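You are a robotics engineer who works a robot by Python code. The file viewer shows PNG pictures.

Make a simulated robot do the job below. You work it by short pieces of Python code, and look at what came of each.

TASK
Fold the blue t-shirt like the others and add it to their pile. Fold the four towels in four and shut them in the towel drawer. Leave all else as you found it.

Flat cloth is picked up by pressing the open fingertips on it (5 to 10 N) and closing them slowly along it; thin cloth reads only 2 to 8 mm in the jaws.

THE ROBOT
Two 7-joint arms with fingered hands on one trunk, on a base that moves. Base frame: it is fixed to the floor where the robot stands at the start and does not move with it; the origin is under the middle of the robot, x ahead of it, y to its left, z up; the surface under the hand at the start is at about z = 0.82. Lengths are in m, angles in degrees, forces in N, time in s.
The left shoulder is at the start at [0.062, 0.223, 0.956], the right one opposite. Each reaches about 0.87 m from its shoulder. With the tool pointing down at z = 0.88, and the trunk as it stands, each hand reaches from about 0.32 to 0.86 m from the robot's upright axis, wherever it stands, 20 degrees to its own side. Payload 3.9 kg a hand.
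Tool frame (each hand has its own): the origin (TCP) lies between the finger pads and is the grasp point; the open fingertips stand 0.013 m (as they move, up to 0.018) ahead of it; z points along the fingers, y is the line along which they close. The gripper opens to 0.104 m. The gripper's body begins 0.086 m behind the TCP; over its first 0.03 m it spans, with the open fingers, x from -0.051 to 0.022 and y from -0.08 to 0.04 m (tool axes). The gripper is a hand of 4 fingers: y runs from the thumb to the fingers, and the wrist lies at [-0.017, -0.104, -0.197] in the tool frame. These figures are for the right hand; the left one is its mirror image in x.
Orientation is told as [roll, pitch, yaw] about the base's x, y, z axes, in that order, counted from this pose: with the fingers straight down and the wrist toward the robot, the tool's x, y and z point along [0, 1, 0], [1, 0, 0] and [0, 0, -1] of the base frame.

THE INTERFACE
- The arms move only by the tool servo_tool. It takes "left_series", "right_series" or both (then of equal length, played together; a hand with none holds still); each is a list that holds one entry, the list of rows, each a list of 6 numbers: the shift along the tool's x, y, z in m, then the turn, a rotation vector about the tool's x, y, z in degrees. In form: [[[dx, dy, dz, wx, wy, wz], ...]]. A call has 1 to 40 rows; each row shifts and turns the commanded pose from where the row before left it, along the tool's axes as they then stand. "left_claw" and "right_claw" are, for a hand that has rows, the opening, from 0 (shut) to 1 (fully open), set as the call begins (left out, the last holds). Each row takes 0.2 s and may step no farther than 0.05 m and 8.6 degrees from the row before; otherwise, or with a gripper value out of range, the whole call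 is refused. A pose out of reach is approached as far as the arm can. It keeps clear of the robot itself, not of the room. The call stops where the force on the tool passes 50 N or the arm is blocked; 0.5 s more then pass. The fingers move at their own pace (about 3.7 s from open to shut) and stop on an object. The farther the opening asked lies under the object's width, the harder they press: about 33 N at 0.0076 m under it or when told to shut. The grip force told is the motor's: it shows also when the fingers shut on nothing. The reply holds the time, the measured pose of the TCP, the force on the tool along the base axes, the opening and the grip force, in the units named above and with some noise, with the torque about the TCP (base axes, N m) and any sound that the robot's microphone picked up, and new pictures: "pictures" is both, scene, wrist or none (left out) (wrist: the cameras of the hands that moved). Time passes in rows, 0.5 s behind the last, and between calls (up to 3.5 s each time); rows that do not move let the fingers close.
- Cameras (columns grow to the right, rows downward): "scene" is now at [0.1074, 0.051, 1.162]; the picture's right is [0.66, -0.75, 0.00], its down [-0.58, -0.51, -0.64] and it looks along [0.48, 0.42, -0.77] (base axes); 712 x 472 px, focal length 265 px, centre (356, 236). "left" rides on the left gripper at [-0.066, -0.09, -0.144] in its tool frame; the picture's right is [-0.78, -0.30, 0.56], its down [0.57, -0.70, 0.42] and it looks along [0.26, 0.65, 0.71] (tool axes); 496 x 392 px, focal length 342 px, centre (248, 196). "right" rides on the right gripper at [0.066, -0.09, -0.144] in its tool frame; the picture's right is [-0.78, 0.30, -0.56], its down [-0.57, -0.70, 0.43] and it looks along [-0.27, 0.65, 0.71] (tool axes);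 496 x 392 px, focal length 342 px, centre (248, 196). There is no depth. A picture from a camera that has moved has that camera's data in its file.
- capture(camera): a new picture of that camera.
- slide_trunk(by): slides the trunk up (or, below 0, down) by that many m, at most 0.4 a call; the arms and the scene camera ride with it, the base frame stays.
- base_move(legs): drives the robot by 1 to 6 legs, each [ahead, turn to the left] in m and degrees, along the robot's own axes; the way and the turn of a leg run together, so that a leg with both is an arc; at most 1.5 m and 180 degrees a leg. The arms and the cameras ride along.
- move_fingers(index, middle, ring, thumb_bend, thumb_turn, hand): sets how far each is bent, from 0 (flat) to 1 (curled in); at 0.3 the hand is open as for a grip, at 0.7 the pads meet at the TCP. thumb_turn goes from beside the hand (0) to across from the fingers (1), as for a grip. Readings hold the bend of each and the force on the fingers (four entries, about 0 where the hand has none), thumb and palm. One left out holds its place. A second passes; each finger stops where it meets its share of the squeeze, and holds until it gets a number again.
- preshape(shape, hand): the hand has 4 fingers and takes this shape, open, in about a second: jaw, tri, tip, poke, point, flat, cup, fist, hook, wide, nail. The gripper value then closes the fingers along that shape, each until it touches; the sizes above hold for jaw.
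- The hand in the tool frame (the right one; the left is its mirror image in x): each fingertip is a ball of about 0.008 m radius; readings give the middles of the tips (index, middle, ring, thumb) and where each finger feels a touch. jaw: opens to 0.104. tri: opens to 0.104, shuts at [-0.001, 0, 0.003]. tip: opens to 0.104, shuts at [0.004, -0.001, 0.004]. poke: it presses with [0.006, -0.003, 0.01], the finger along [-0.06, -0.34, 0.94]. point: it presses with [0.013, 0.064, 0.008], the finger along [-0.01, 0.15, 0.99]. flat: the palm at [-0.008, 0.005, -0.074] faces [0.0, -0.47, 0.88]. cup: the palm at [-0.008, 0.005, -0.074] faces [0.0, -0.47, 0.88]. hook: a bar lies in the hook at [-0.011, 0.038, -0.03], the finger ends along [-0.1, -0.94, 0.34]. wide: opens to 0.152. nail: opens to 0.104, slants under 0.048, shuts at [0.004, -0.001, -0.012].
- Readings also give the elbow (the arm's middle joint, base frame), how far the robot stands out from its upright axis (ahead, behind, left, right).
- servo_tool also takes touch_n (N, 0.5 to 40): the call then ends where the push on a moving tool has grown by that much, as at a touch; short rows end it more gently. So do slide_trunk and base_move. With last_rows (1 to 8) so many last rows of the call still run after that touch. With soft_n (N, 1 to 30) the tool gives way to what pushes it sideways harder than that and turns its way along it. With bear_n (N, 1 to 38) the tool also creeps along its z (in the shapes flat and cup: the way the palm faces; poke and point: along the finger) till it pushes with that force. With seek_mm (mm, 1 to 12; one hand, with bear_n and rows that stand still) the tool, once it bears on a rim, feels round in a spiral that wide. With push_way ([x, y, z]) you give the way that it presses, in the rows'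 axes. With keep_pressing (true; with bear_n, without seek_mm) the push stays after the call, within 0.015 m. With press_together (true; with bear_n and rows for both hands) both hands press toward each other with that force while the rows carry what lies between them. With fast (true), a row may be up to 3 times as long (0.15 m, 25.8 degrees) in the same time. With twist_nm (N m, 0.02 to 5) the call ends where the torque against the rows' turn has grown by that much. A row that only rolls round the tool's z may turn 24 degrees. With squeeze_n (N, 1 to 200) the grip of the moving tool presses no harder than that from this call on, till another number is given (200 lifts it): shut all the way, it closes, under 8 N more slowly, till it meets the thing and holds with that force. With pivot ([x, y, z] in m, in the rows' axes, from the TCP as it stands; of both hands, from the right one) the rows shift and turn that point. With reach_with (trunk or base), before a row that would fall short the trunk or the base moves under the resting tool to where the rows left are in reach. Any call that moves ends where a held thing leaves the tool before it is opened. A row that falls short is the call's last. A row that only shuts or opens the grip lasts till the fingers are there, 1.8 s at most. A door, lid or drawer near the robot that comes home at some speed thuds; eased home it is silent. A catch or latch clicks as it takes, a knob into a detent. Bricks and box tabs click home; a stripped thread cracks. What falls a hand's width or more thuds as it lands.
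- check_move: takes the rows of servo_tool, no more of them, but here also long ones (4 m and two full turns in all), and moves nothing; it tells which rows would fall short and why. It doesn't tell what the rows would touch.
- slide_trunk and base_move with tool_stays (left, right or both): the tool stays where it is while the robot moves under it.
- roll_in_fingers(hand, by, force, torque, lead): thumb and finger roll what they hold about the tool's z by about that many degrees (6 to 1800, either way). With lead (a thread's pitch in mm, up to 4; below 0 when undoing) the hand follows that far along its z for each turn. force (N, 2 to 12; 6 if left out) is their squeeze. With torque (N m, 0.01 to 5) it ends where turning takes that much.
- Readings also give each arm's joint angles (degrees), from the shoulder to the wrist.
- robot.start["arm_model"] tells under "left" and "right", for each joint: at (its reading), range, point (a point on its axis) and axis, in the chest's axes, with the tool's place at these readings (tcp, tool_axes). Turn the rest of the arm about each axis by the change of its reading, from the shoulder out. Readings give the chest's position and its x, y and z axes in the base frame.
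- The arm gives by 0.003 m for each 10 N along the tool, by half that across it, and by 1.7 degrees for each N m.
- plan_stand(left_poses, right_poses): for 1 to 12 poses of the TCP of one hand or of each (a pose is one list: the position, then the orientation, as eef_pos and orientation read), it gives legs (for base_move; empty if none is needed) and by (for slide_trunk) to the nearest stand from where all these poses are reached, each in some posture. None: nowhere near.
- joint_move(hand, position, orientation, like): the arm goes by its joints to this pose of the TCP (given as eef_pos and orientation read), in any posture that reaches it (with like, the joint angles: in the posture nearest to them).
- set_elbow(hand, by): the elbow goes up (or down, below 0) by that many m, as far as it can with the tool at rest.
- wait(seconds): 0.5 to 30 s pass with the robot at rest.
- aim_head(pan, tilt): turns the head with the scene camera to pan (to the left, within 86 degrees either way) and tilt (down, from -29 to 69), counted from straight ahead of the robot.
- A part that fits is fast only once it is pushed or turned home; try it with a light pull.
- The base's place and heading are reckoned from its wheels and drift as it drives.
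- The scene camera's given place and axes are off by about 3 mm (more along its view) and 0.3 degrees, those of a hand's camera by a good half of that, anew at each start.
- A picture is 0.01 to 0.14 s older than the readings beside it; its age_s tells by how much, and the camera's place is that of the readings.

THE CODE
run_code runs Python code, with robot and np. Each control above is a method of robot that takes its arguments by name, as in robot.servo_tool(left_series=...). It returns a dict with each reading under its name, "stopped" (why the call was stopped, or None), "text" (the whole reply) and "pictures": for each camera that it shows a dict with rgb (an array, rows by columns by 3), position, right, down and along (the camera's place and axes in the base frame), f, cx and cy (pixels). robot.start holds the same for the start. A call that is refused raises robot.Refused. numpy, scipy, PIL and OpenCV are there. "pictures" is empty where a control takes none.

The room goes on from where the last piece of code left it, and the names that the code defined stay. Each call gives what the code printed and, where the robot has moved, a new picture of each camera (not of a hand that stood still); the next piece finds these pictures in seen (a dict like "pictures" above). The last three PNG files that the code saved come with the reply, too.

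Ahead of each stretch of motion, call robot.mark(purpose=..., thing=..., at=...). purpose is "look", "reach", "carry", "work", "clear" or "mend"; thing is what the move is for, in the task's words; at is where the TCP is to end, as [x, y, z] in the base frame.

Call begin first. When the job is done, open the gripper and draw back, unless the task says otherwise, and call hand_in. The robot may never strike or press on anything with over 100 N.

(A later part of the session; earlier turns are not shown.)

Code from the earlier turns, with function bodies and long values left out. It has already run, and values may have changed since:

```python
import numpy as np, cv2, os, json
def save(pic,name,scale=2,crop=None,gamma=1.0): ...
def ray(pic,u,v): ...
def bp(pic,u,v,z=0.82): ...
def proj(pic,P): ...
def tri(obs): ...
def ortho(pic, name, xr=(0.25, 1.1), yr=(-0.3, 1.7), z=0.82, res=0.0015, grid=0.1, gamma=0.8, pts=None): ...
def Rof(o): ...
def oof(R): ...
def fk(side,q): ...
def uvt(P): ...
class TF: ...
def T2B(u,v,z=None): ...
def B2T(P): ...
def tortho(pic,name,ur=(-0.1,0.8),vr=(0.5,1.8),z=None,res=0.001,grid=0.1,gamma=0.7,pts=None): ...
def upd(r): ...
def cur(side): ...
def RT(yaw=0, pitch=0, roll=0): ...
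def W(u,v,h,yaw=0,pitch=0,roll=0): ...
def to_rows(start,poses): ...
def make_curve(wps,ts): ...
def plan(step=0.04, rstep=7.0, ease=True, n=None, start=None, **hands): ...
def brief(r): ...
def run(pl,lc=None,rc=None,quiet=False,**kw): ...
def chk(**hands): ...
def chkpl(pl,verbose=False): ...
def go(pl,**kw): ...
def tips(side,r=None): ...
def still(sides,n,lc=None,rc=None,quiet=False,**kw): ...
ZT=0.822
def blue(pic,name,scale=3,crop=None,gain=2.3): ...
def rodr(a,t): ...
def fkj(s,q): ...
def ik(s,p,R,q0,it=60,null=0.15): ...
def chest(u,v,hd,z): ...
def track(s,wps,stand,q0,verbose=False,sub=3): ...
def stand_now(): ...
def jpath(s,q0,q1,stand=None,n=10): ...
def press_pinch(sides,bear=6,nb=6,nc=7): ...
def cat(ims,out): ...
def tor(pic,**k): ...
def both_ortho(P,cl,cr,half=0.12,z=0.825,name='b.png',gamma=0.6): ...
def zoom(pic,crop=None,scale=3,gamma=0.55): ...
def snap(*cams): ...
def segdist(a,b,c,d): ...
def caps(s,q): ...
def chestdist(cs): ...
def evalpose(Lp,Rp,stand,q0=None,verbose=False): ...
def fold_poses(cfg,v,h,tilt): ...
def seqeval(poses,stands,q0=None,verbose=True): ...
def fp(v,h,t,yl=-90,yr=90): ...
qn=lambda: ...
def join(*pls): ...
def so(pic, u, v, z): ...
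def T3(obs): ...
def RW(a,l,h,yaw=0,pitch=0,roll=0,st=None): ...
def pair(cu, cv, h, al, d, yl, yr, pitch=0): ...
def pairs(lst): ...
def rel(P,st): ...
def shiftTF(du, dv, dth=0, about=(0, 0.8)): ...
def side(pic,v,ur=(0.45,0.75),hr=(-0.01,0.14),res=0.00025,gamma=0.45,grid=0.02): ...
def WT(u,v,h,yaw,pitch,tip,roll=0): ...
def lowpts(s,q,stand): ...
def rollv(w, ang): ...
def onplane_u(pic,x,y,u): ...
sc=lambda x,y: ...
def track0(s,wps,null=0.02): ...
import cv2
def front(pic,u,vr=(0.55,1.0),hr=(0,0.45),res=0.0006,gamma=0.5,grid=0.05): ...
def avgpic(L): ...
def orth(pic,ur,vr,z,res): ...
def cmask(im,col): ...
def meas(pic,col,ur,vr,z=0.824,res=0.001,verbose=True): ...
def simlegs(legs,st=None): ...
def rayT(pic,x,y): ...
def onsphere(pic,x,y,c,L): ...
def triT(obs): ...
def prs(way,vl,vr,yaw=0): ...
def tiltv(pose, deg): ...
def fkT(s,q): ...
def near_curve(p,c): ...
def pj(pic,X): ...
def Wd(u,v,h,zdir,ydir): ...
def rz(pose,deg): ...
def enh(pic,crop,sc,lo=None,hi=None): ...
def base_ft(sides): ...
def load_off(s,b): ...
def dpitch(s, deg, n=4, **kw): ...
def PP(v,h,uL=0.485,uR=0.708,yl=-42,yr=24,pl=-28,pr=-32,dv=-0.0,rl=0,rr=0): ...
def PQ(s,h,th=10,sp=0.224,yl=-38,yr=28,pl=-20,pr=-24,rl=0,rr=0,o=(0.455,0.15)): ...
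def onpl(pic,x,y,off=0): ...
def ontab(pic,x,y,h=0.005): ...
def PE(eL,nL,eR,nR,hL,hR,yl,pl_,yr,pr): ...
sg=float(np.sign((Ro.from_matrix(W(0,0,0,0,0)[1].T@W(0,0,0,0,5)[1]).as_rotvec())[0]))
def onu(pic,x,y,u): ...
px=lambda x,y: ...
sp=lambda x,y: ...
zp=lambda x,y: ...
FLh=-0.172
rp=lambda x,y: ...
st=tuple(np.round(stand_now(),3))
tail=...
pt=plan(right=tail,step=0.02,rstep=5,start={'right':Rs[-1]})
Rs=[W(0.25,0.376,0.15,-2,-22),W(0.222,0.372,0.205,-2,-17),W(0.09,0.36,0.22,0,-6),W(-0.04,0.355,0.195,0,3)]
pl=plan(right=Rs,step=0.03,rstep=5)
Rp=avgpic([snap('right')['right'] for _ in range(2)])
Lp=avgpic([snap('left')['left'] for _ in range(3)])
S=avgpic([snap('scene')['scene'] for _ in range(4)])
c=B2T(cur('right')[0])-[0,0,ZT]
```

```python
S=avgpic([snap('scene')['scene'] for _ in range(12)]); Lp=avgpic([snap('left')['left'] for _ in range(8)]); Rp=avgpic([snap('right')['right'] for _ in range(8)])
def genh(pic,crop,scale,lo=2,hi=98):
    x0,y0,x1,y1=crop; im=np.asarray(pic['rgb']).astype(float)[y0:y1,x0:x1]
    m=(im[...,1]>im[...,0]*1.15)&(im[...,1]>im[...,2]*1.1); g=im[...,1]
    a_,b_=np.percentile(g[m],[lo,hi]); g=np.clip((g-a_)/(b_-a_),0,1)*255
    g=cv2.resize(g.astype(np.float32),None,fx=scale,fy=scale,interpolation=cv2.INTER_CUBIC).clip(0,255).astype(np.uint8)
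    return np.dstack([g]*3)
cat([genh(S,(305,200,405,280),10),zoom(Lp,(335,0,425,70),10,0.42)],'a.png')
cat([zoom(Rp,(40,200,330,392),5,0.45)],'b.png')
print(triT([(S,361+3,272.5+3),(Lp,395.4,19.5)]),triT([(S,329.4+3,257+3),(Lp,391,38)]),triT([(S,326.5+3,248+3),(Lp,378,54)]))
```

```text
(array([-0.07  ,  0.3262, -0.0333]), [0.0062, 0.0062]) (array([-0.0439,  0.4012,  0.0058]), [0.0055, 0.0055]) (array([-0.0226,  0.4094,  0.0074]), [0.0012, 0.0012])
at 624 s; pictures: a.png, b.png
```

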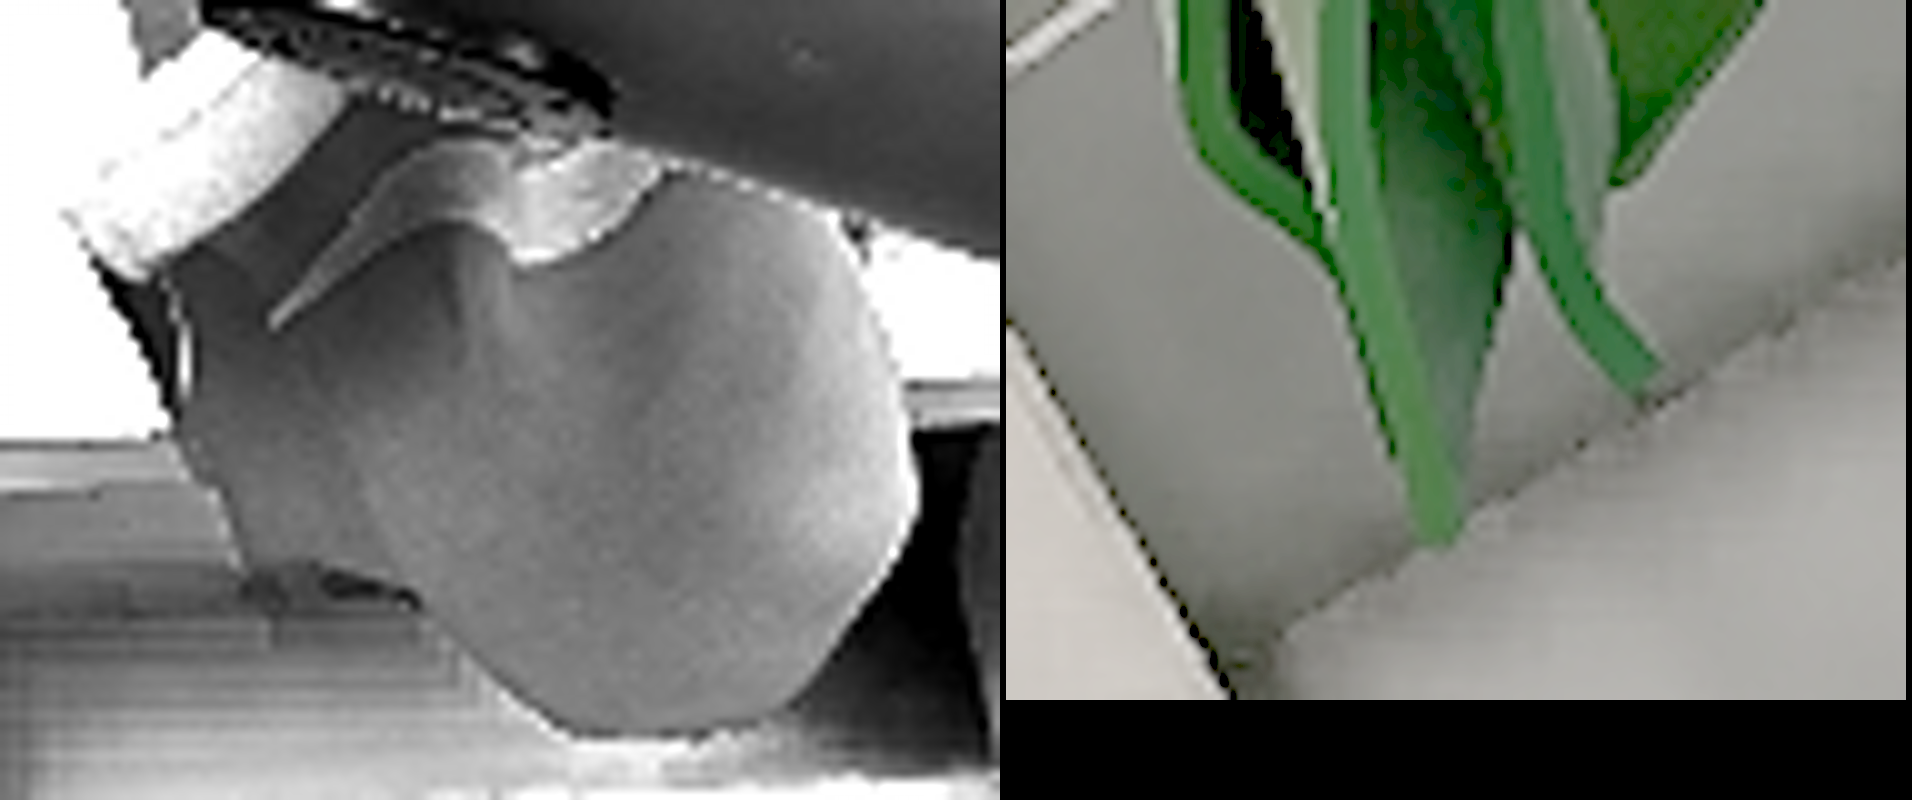

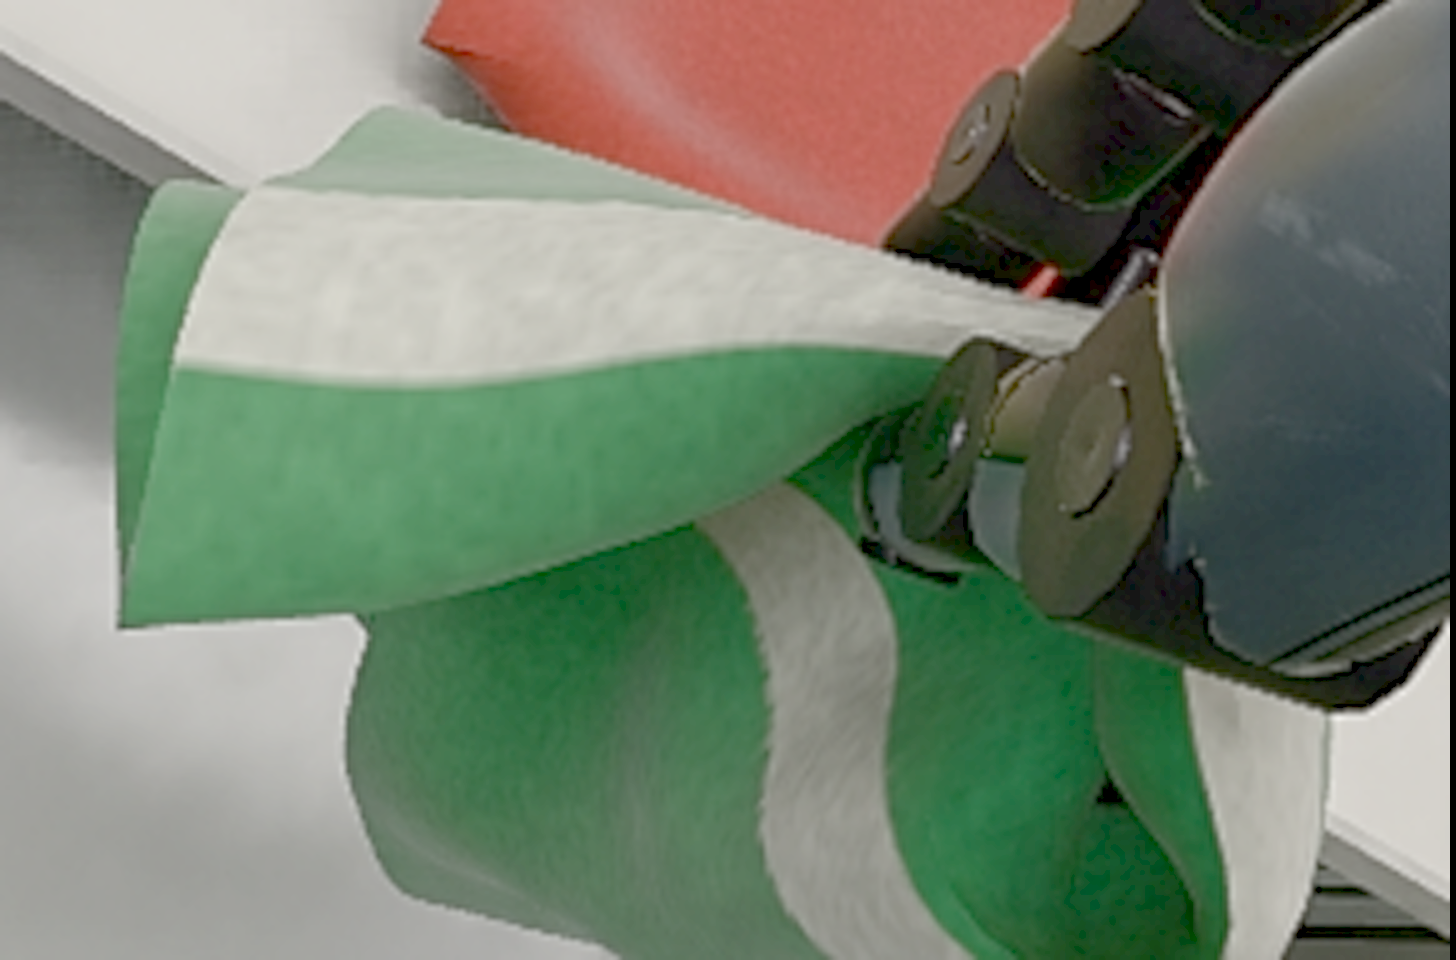

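```python
Rs=[W(-0.056,0.338,0.11,0,-4),W(-0.057,0.322,FLh+0.215,0,-20),W(-0.062,0.32,FLh+0.178,0,-30),W(-0.10,0.32,FLh+0.143,0,-30),W(-0.165,0.32,FLh+0.092,0,-20)]
pl=plan(right=Rs,step=0.02,rstep=5)
pt=plan(right=[W(-0.22,0.32,FLh+0.04,0,-6)],step=0.02,rstep=5,start={'right':Rs[-1]})
print(len(pl['right']),chkpl(join(pl,pt)))
r=go(pl)
Rp=avgpic([snap('right')['right'] for _ in range(3)]); Lp=avgpic([snap('left')['left'] for _ in range(3)]); S=avgpic([snap('scene')['scene'] for _ in range(3)])
cat([zoom(S,(280,245,430,395),6,0.5),zoom(Rp,None,2.1,0.45)],'a.png')
```

```text
19 True
t=628.6 stopped=None
 L uvh=[0.1021 0.6397 0.1194] rpy=[  0.   -2.2 -80.4] F=[-0.3, -0.2, -0.1] w=0.0414 g=0.1 ff=[0.0, 0.1, 0.1, 0.1, 0.0, 0.1] q=[ 57  64 -45  80 113 -75 -58] elb=[-0.25  0.82  1.13]
 R uvh=[-0.1656  0.3199 -0.0793] rpy=[  0.  -19.9   0.3] F=[-1.2, -0.1, -0.7] w=0.0000 g=33.3 ff=[0.0, 0.1, 0.1, 0.0, 0.0, 0.1] q=[ 13  48 -86 123 -42 -80 100] elb=[-0.39 -0.03  0.95]
 base uv=[-0.522  0.385] hd=-0.2 chest z=1.159
  | right joints allow a turn about the tool's z of: [100.0, -220.0]
at 629 s; pictures: scene, right, a.png
```

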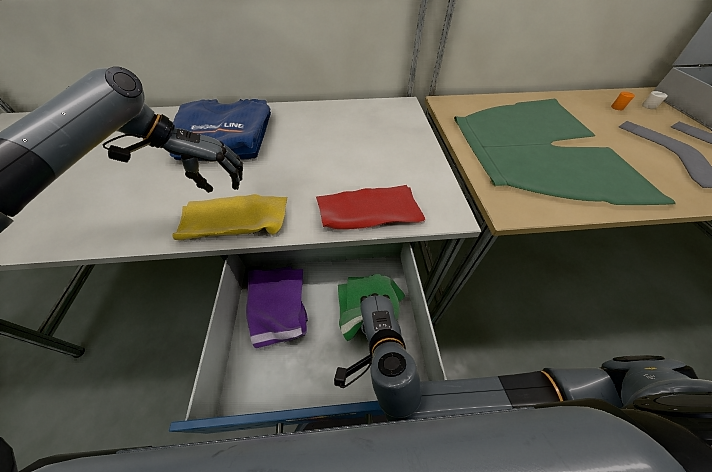

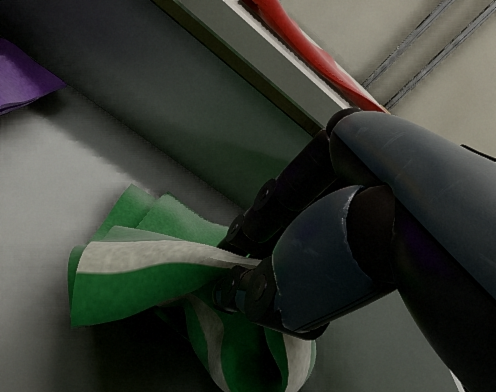

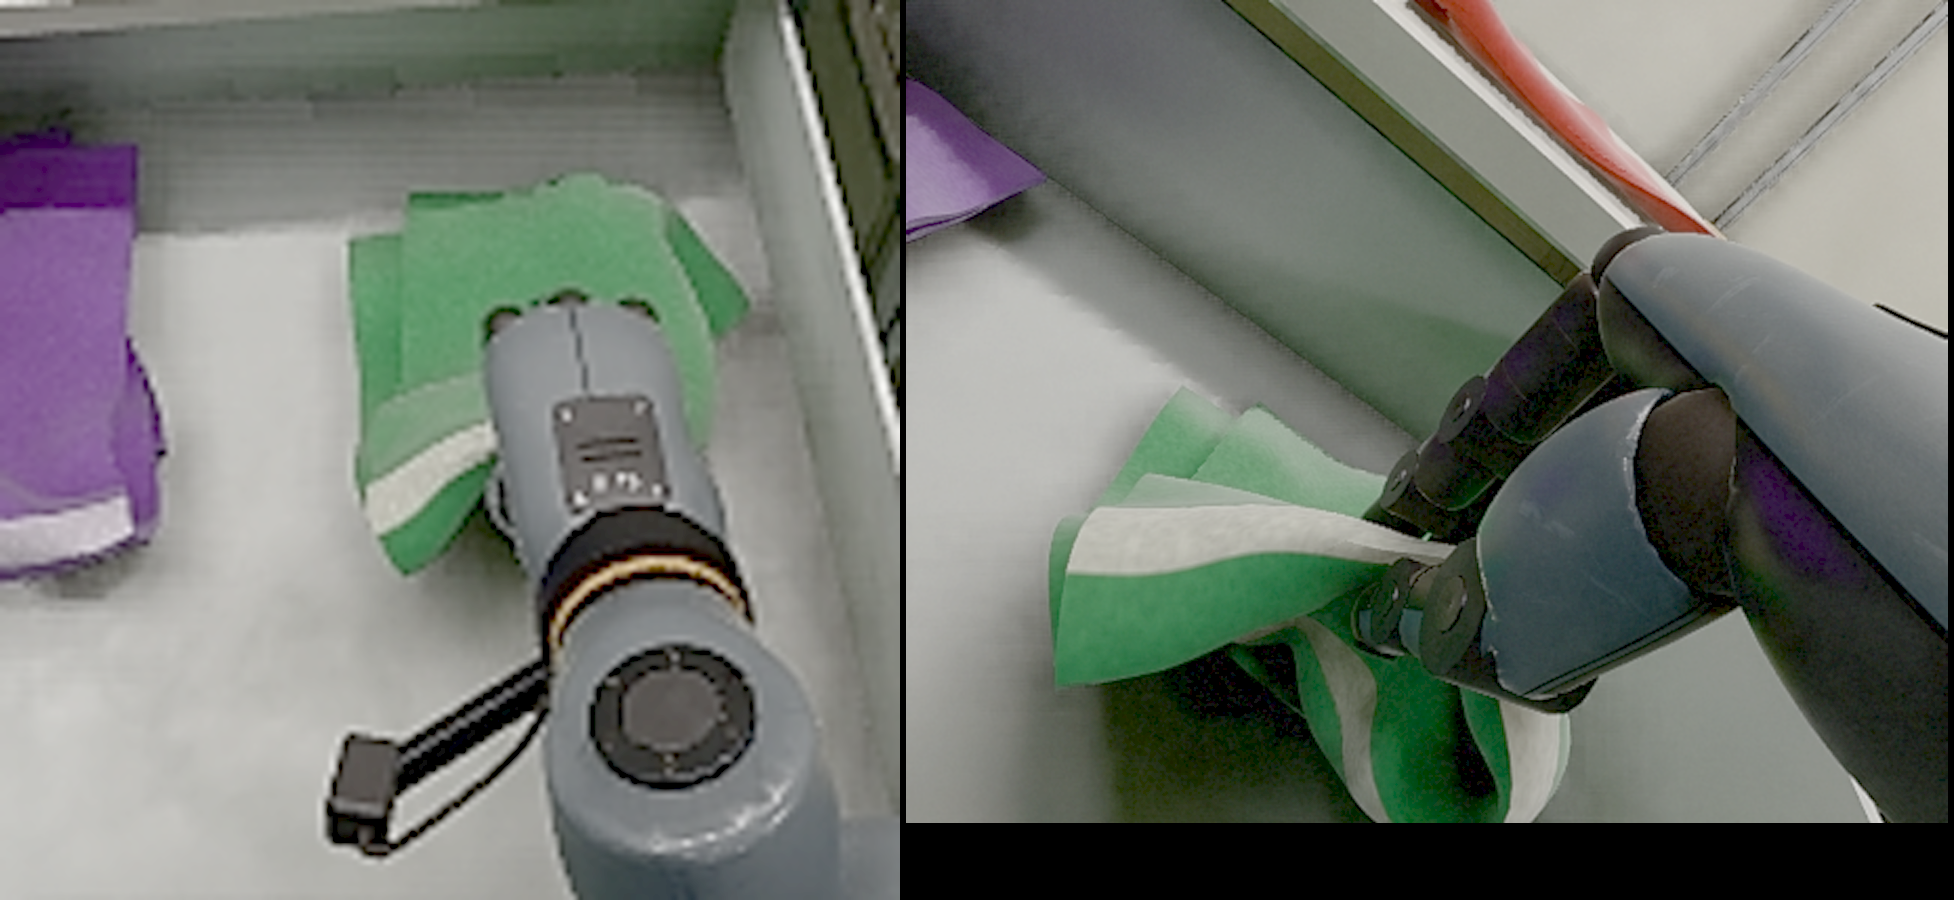

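```python
pt=plan(right=[W(-0.195,0.322,FLh+0.064,0,-13),W(-0.218,0.324,FLh+0.036,0,-7)],step=0.014,rstep=5)
r=go(pt,quiet=True)
S1=avgpic([snap('scene')['scene'] for _ in range(3)]); R1=avgpic([snap('right')['right'] for _ in range(2)])
robot.mark(purpose='clear',thing='green towel',at=list(map(float,W(-0.2,0.324,FLh+0.1)[0])))
r=still(['right'],6,rc=0.5)
Rp=avgpic([snap('right')['right'] for _ in range(3)]); S=avgpic([snap('scene')['scene'] for _ in range(3)])
cat([zoom(S,(280,245,430,395),6,0.5),zoom(Rp,None,2.1,0.45)],'a.png')
```

```text
t=633.0 stopped=None
 L uvh=[0.1021 0.6398 0.1194] rpy=[  0.   -2.2 -80.4] F=[-0.3, -0.2, -0.1] w=0.0414 g=0.0 ff=[0.0, 0.0, 0.1, 0.0, 0.0, 0.0] q=[ 57  64 -45  80 113 -75 -58] elb=[-0.25  0.82  1.13]
 R uvh=[-0.2172  0.3245 -0.1366] rpy=[ 0.2 -6.9 -0.2] F=[-1.0, 0.1, -0.6] w=0.0522 g=0.2 ff=[0.0, 0.0, 0.1, 0.1, 0.1, 0.0] q=[ 10  46 -88 121 -34 -78 100] elb=[-0.4  -0.02  0.94]
 base uv=[-0.522  0.385] hd=-0.2 chest z=1.160
  | right joints allow a turn about the tool's z of: [90.0, -230.0]
at 633 s; pictures: scene, right, a.png
```

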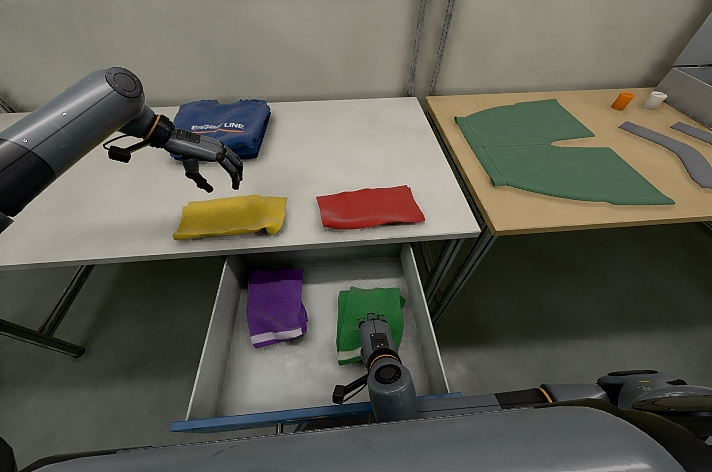

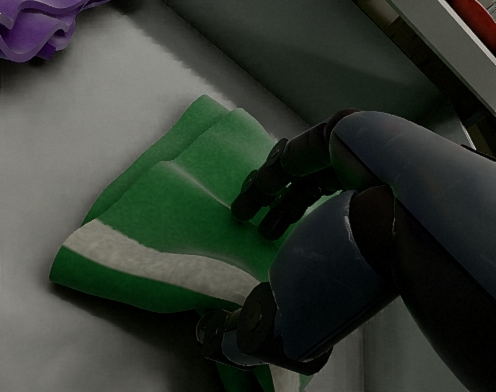

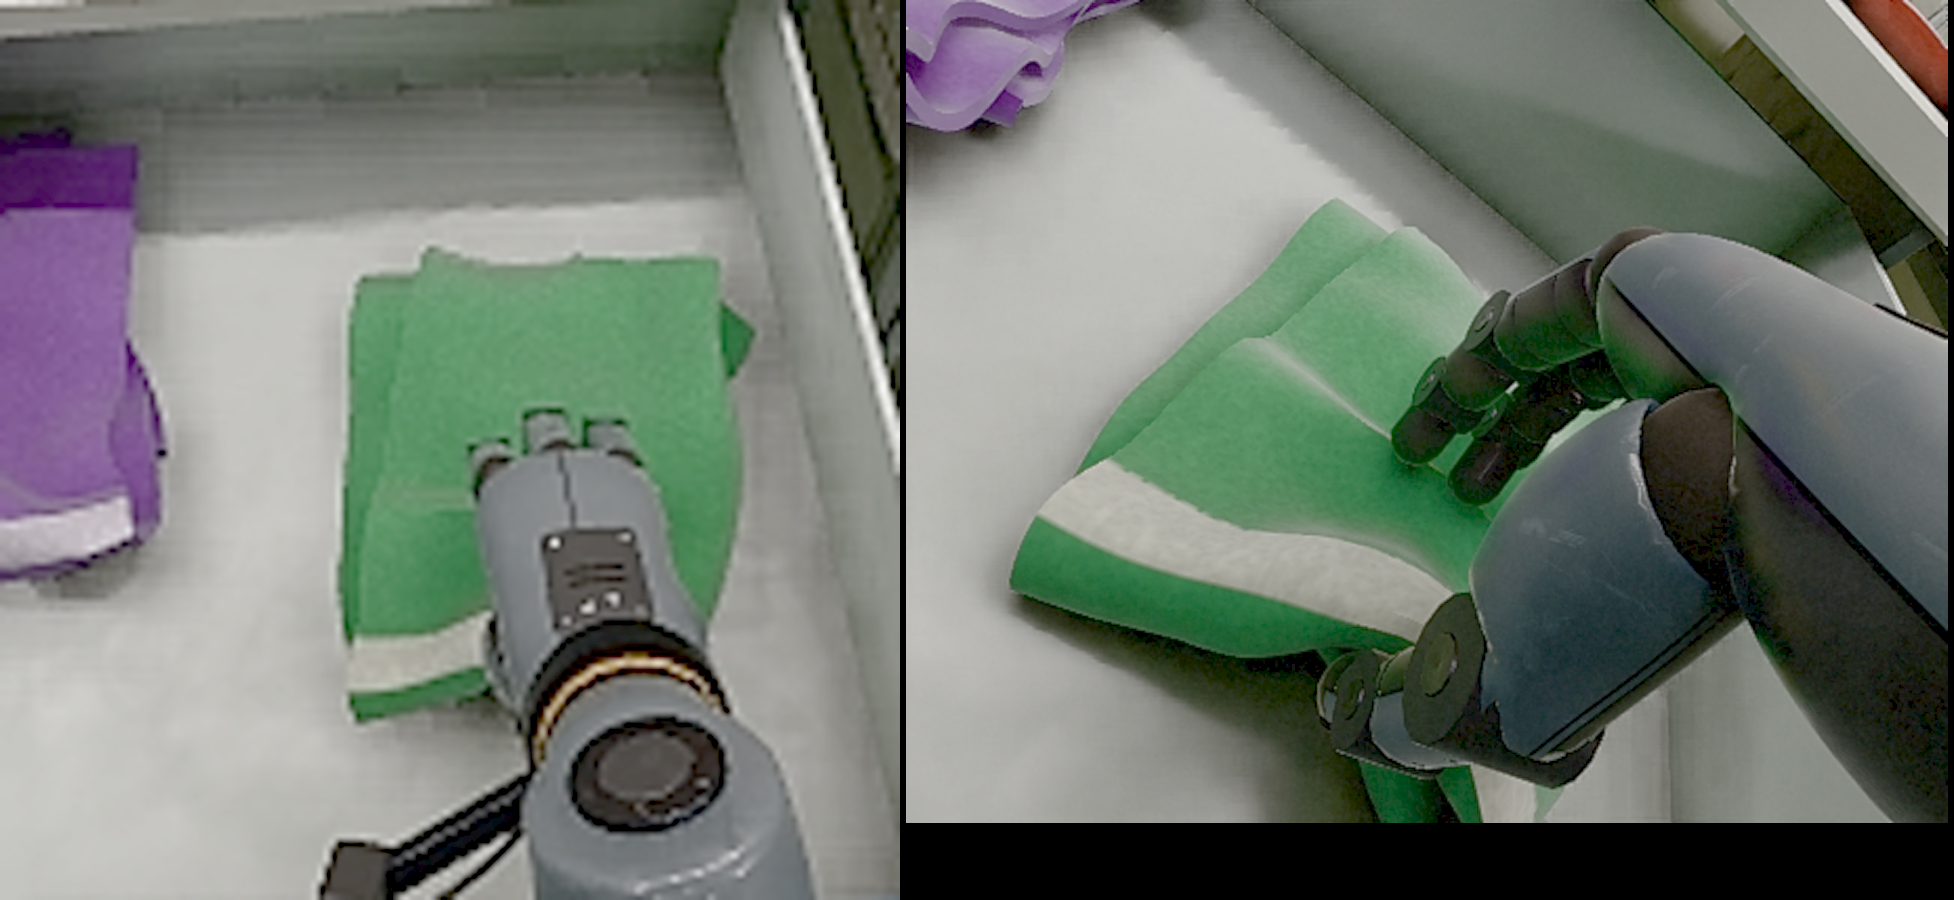

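```python
pl=plan(right=[W(-0.222,0.322,FLh+0.07,0,-7),W(-0.215,0.285,FLh+0.125,12,-8)],step=0.018,rstep=5)
r=go(pl)
Rp=avgpic([snap('right')['right'] for _ in range(6)]); S=avgpic([snap('scene')['scene'] for _ in range(6)])
cat([zoom(S,(300,260,430,395),6.5,0.5),zoom(Rp,(0,90,330,392),2.9,0.42)],'a.png')
```

```text
t=634.9 stopped=None
 L uvh=[0.1022 0.6396 0.1192] rpy=[  0.   -2.2 -80.4] F=[-0.2, -0.2, 0.2] w=0.0414 g=0.0 ff=[0.0, 0.1, 0.0, 0.1, 0.0, 0.0] q=[ 57  64 -45  80 113 -75 -58] elb=[-0.25  0.82  1.13]
 R uvh=[-0.2149  0.2848 -0.0464] rpy=[-0.3 -8.1 12.2] F=[-0.6, -0.3, -0.2] w=0.0522 g=0.1 ff=[0.1, 0.1, 0.0, 0.0, 0.0, 0.0] q=[ 14  67 -87 142 -31 -71  91] elb=[-0.4  -0.09  1.02]
 base uv=[-0.522  0.385] hd=-0.2 chest z=1.159
  | right joints allow a turn about the tool's z of: [100.0, -100.0]
at 635 s; pictures: scene, right, a.png
```

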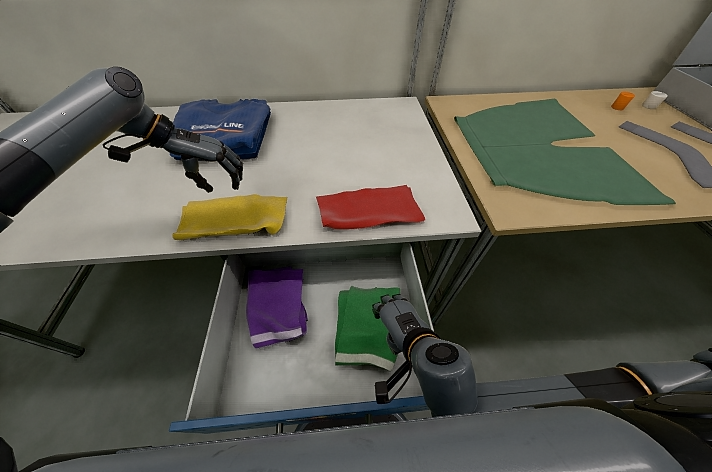

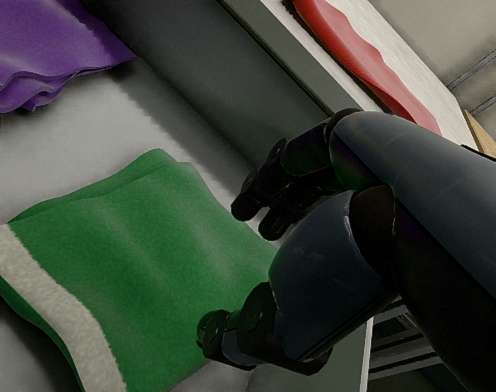

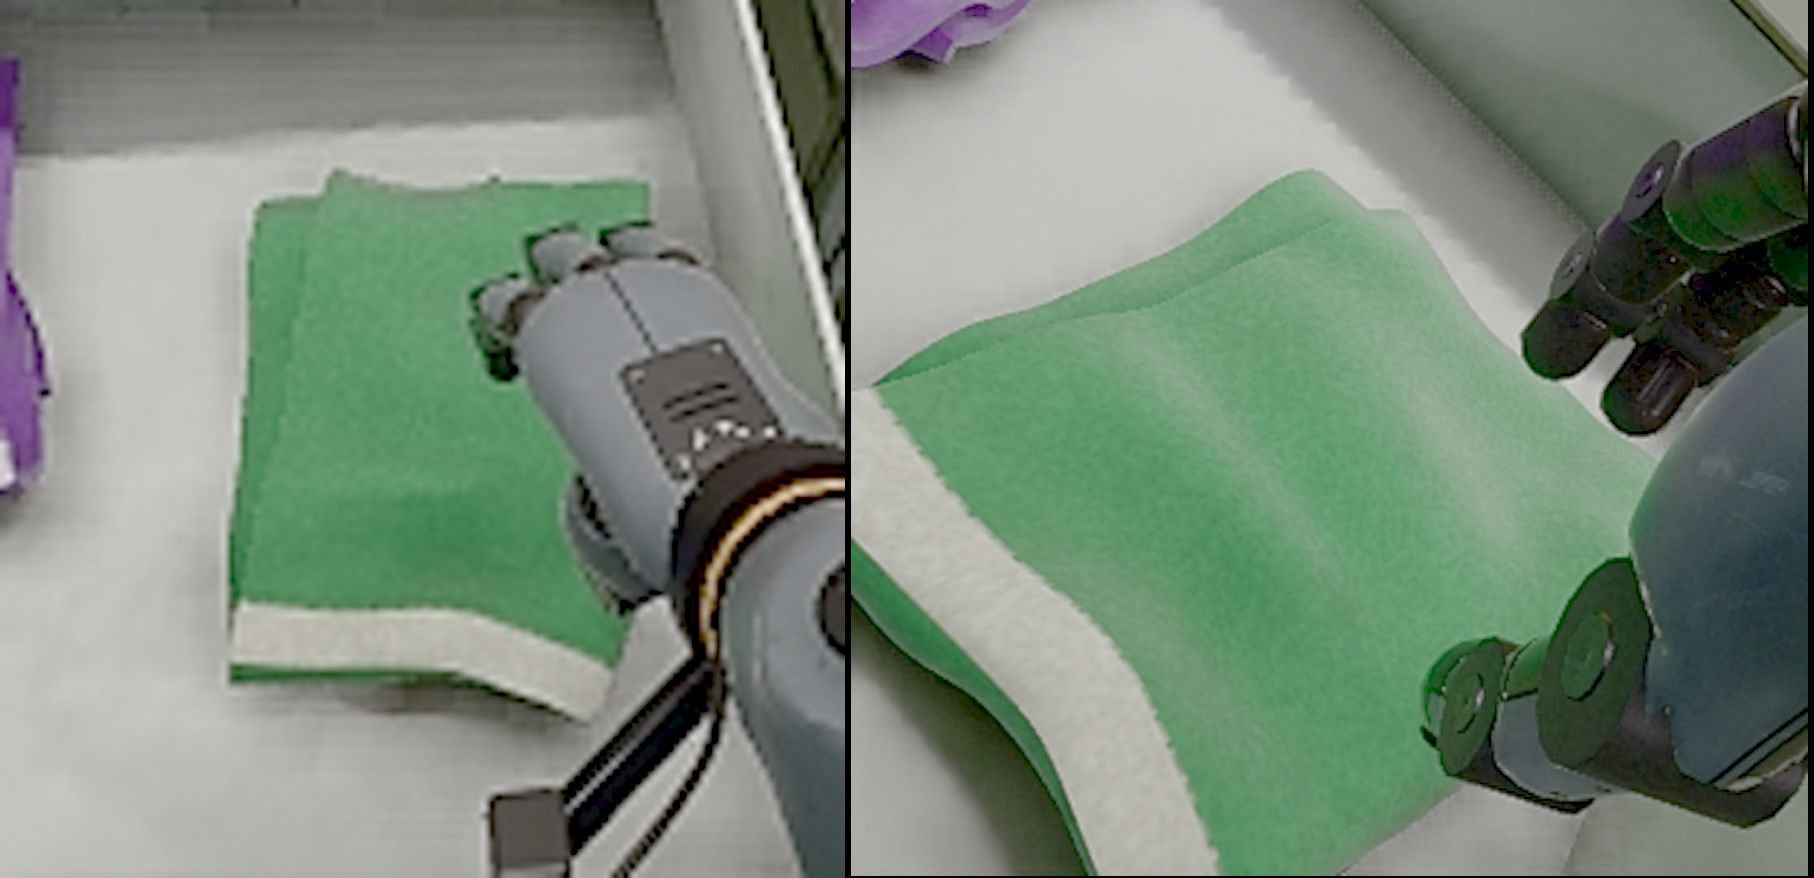

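```python
cat([zoom(S1,(320,270,420,385),7,0.5),zoom(R1,(20,100,340,392),3,0.35)],'a.png')
cat([tor(S,ur=(-0.32,0.08),vr=(0.18,0.68),z=ZT+FLh+0.008,grid=0.05,res=0.0006,gamma=0.5),zoom(Rp,(0,0,180,130),5,0.4)],'b.png')
print(ontab(S1,405,300,FLh+0.003))
```

```text
[-0.0893  0.2094 -0.169 ]
at 635 s; pictures: a.png, b.png
```

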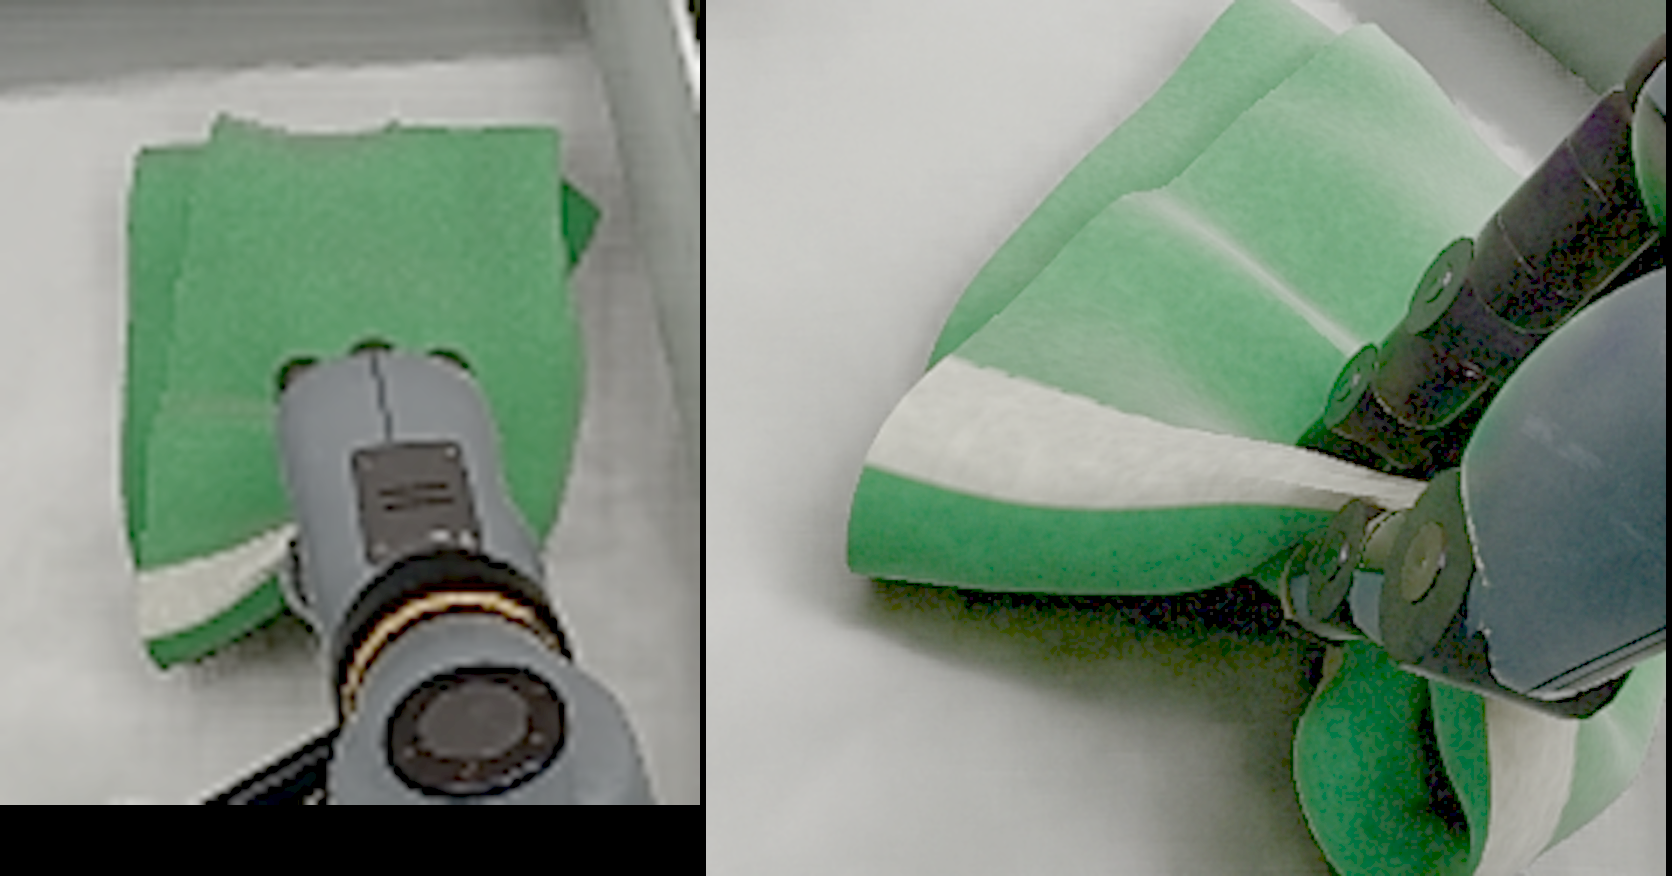

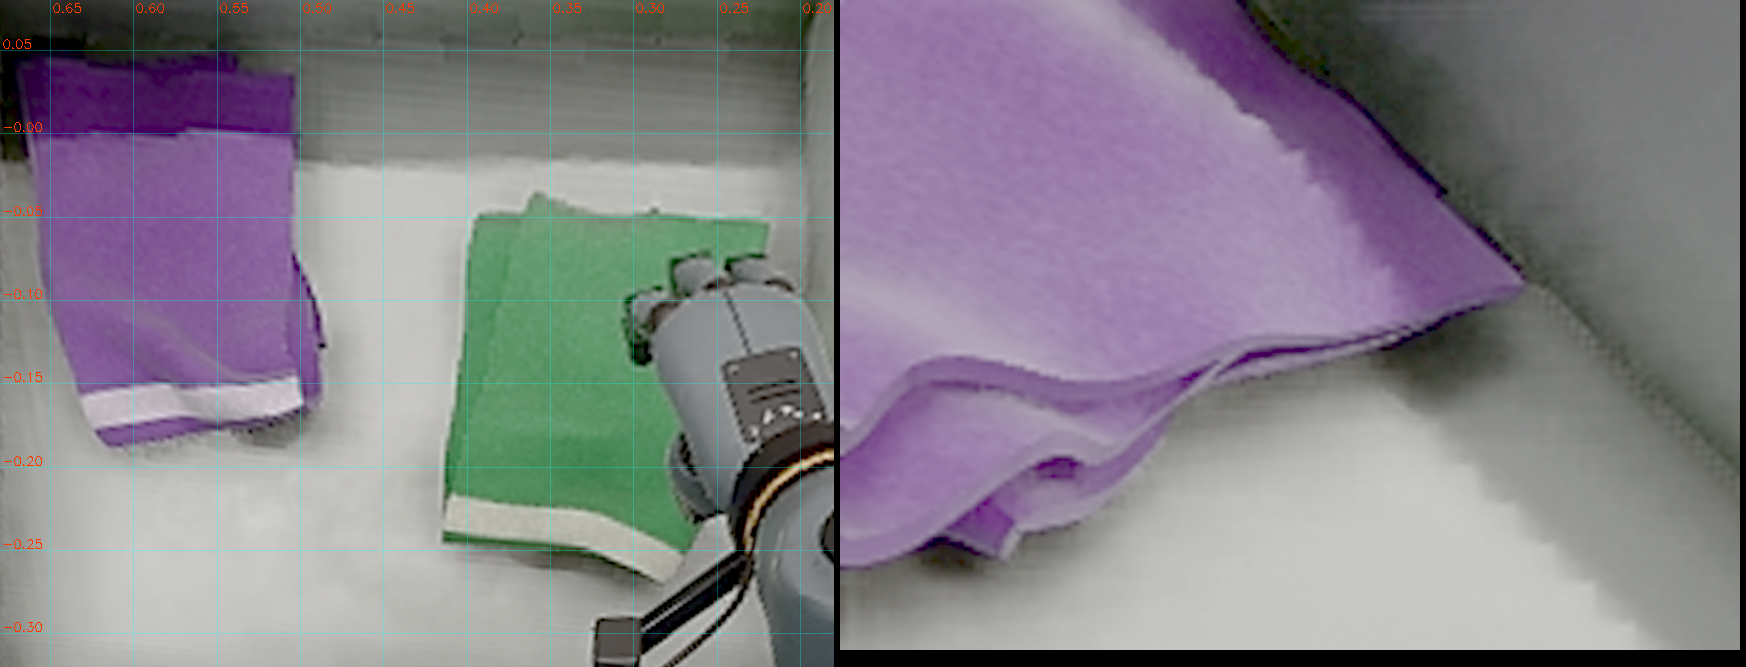

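```python
rp=lambda x,y:((x-851)/2.9,90+y/2.9)
for nm,q,h in [('outer edge',(1090,318),0.014),('outer edge far',(1240,265),0.012),('outer corner',(1372,209),0.008),('inner edge',(1100,285),0.008),('inner edge near',(950,332),0.008),('inner corner',(1312,170),0.004),('near edge',(1000,715),0.02)]:
    print(nm,ontab(Rp,*rp(*q),FLh+h),ontab(Rp,*rp(*q),FLh+h-0.008))
st=tuple(np.round(stand_now(),3))
seqeval([(cur('left'),w) for w in [W(-0.15,0.385,FLh+0.06,88,5),W(-0.15,0.385,FLh+0.018,88,20),W(-0.15,0.33,FLh+0.11,88,10),W(-0.15,0.25,FLh+0.16,88,0),W(-0.15,0.33,FLh+0.31,88,0)]],[st]*5,q0=qn());
```

```text
outer edge [-0.1786  0.3879 -0.158 ] [-0.1733  0.3899 -0.166 ]
outer edge far [-0.128   0.3761 -0.16  ] [-0.1211  0.3778 -0.168 ]
outer corner [-0.0625  0.3651 -0.164 ] [-0.0536  0.3663 -0.172 ]
inner edge [-0.1647  0.3955 -0.164 ] [-0.1592  0.3977 -0.172 ]
inner edge near [-0.2042  0.4059 -0.164 ] [-0.1999  0.4084 -0.172 ]
inner corner [-0.0655  0.3901 -0.168 ] [-0.0569  0.3921 -0.176 ]
near edge [-0.2636  0.33   -0.152 ] [-0.2611  0.3301 -0.16  ]
(np.float64(-0.524), np.float64(0.384), np.float64(-0.153), np.float64(1.159)) err 0.000 mg 25 chest 0.092 arms 0.301 {'left': [56, 63, -44, 80, 112, -76, -58], 'right': [53, 50, -92, 119, 52, -37, 0]}
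(np.float64(-0.524), np.float64(0.384), np.float64(-0.153), np.float64(1.159)) err 0.000 mg 35 chest 0.077 arms 0.297 {'left': [55, 63, -43, 80, 111, -76, -58], 'right': [51, 38, -92, 109, 50, -54, 2]}
(np.float64(-0.524), np.float64(0.384), np.float64(-0.153), np.float64(1.159)) err 0.000 mg 15 chest 0.103 arms 0.320 {'left': [55, 63, -42, 80, 111, -77, -58], 'right': [50, 61, -83, 129, 60, -48, -6]}
(np.float64(-0.524), np.float64(0.384), np.float64(-0.153), np.float64(1.159)) err 0.000 mg 7 chest 0.105 arms 0.332 {'left': [54, 62, -41, 80, 110, -77, -58], 'right': [48, 84, -75, 137, 89, -36, -33]}
(np.float64(-0.524), np.float64(0.384), np.float64(-0.153), np.float64(1.159)) err 0.000 mg 0 chest 0.105 arms 0.321 {'left': [54, 62, -40, 80, 110, -77, -57], 'right': [40, 69, -38, 144, 91, -65, -12]}
at 635 s; pictures: none, as the robot has not moved
```

```python
Rg=W(-0.15,0.384,FLh+0.024,85,6)
robot.mark(purpose='mend',thing='green towel',at=list(map(float,Rg[0])))
pl=plan(right=[W(-0.18,0.34,FLh+0.11,50,-1),W(-0.152,0.381,FLh+0.06,82,5),Rg],step=0.022,rstep=7)
r=go(pl,rc=0.40,quiet=True)
b=base_ft(['right'])
r=still(['right'],7,bear_n=8)
print(load_off('right',b)); print(np.round(tips('right')-[0,0,ZT+FLh],4))
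Rp=avgpic([snap('right')['right'] for _ in range(4)]); S=avgpic([snap('scene')['scene'] for _ in range(4)])
cat([zoom(S,(300,260,430,395),6.5,0.5),zoom(Rp,None,2.1,0.42)],'a.png')
```

```text
t=639.7 stopped=None
 L uvh=[0.1015 0.6397 0.1196] rpy=[  0.   -2.2 -80.4] F=[-0.5, -0.4, -0.2] w=0.0414 g=0.1 ff=[0.0, 0.0, 0.0, 0.1, 0.0, 0.0] q=[ 57  64 -45  80 113 -75 -58] elb=[-0.25  0.82  1.13]
 R uvh=[-0.1501  0.3828 -0.1614] rpy=[-0.1  6.2 84.8] F=[-1.4, -0.1, 5.6] w=0.0423 g=0.1 ff=[0.0, 0.1, 0.0, 0.0, 0.0, 0.0] q=[  62   44 -110  110   39  -24   20] elb=[-0.2   0.02  1.07]
 base uv=[-0.522  0.385] hd=-0.2 chest z=1.159
  | right joints allow a turn about the tool's z of: [150.0, -10.0]
(-0.0457, -0.004, array([-0.1, -0.6, -2.5]))
[[-0.1563  0.412   0.0038]
 [-0.1368  0.4089  0.0034]
 [-0.1153  0.4081  0.0072]
 [-0.1532  0.3526  0.0111]]
at 640 s; pictures: scene, right, a.png
```

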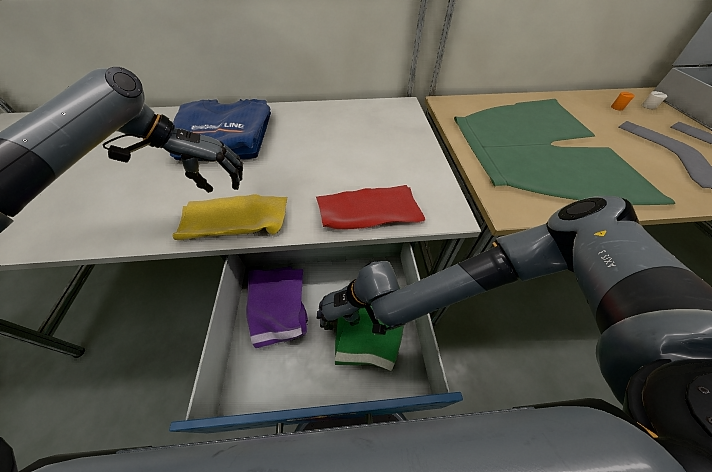

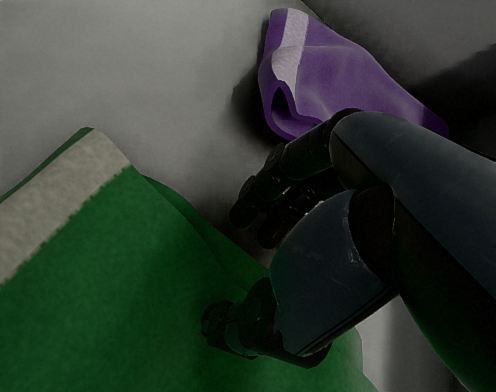

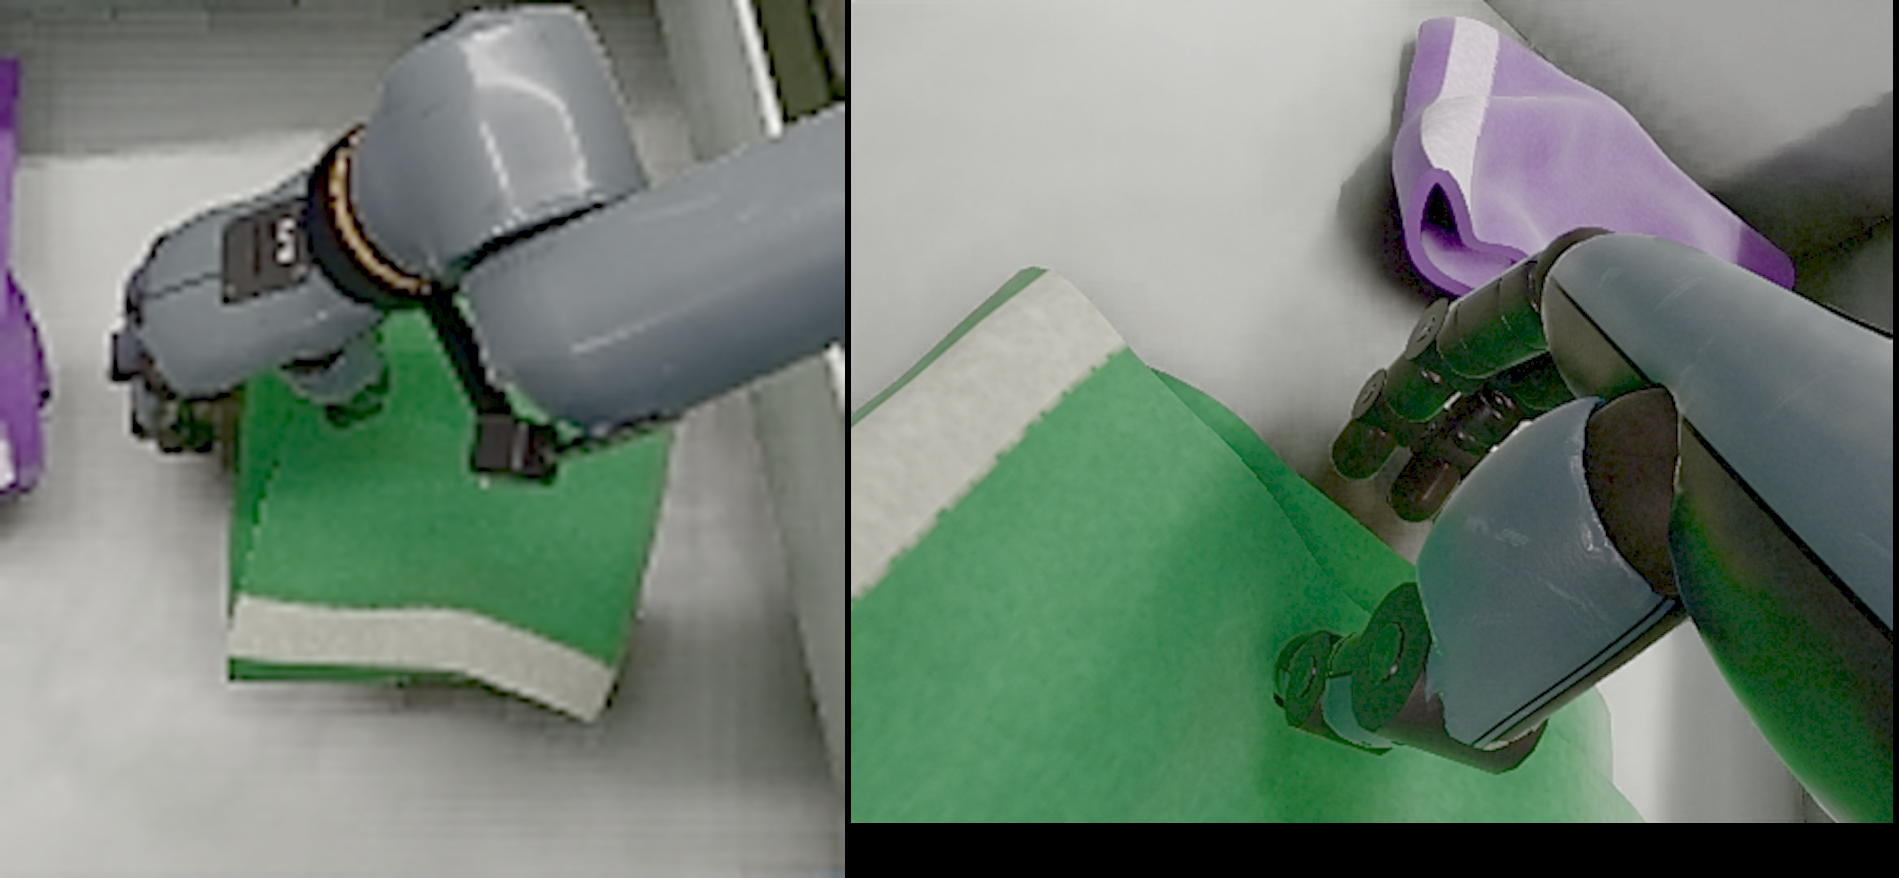

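```python
r=dpitch('right',3.5,3,bear_n=7); print(load_off('right',b)); print(np.round(tips('right')-[0,0,ZT+FLh],4))
rr=[[0,0,0,d*sg,0,0] for d in (1.3,1.5,1.8,2.2,2.6,2.6,1.0,0,0,0,0)]
r=upd(robot.servo_tool(right_series=[rr],right_claw=0,bear_n=7)); brief(r)
print(r['right_fingertips']); print(np.round(tips('right')-[0,0,ZT+FLh],4))
Rp=avgpic([snap('right')['right'] for _ in range(4)]); S=avgpic([snap('scene')['scene'] for _ in range(4)])
cat([zoom(S,(300,260,430,395),6.5,0.5),zoom(Rp,None,2.1,0.42)],'a.png')
```

```text
(-0.0157, 0.0073, array([-0.2, -1.2, -5. ]))
[[-1.562e-01  4.115e-01  0.000e+00]
 [-1.368e-01  4.094e-01  3.000e-04]
 [-1.153e-01  4.088e-01  4.000e-03]
 [-1.531e-01  3.535e-01  1.110e-02]]
t=643.5 stopped=None
 L uvh=[0.1016 0.6395 0.1197] rpy=[  0.   -2.2 -80.4] F=[-0.1, -0.2, -0.1] w=0.0414 g=0.1 ff=[0.0, 0.0, 0.0, 0.0, 0.1, 0.0] q=[ 57  64 -45  80 113 -75 -58] elb=[-0.25  0.82  1.13]
 R uvh=[-0.1501  0.3823 -0.1651] rpy=[ 0.1 22.4 84.9] F=[-1.4, -0.3, 7.3] w=0.0000 g=32.8 ff=[0.0, 0.0, 0.0, 0.0, 0.0, 0.0] q=[  70   34 -112  107   53  -40   20] elb=[-0.17  0.08  1.09]
 base uv=[-0.522  0.385] hd=-0.2 chest z=1.159
  | right joints allow a turn about the tool's z of: [150.0, -140.0]
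[[0.0074, 0.0024, 0.004], [-0.0112, 0.0032, 0.0052], [-0.0291, 0.0005, -0.0002], [-0.0002, -0.0171, 0.0021]]
[[-0.1574  0.3837  0.0023]
 [-0.1389  0.3823  0.0009]
 [-0.1211  0.3803  0.0068]
 [-0.1514  0.3658  0.0115]]
at 643 s; pictures: scene, right, a.png
```

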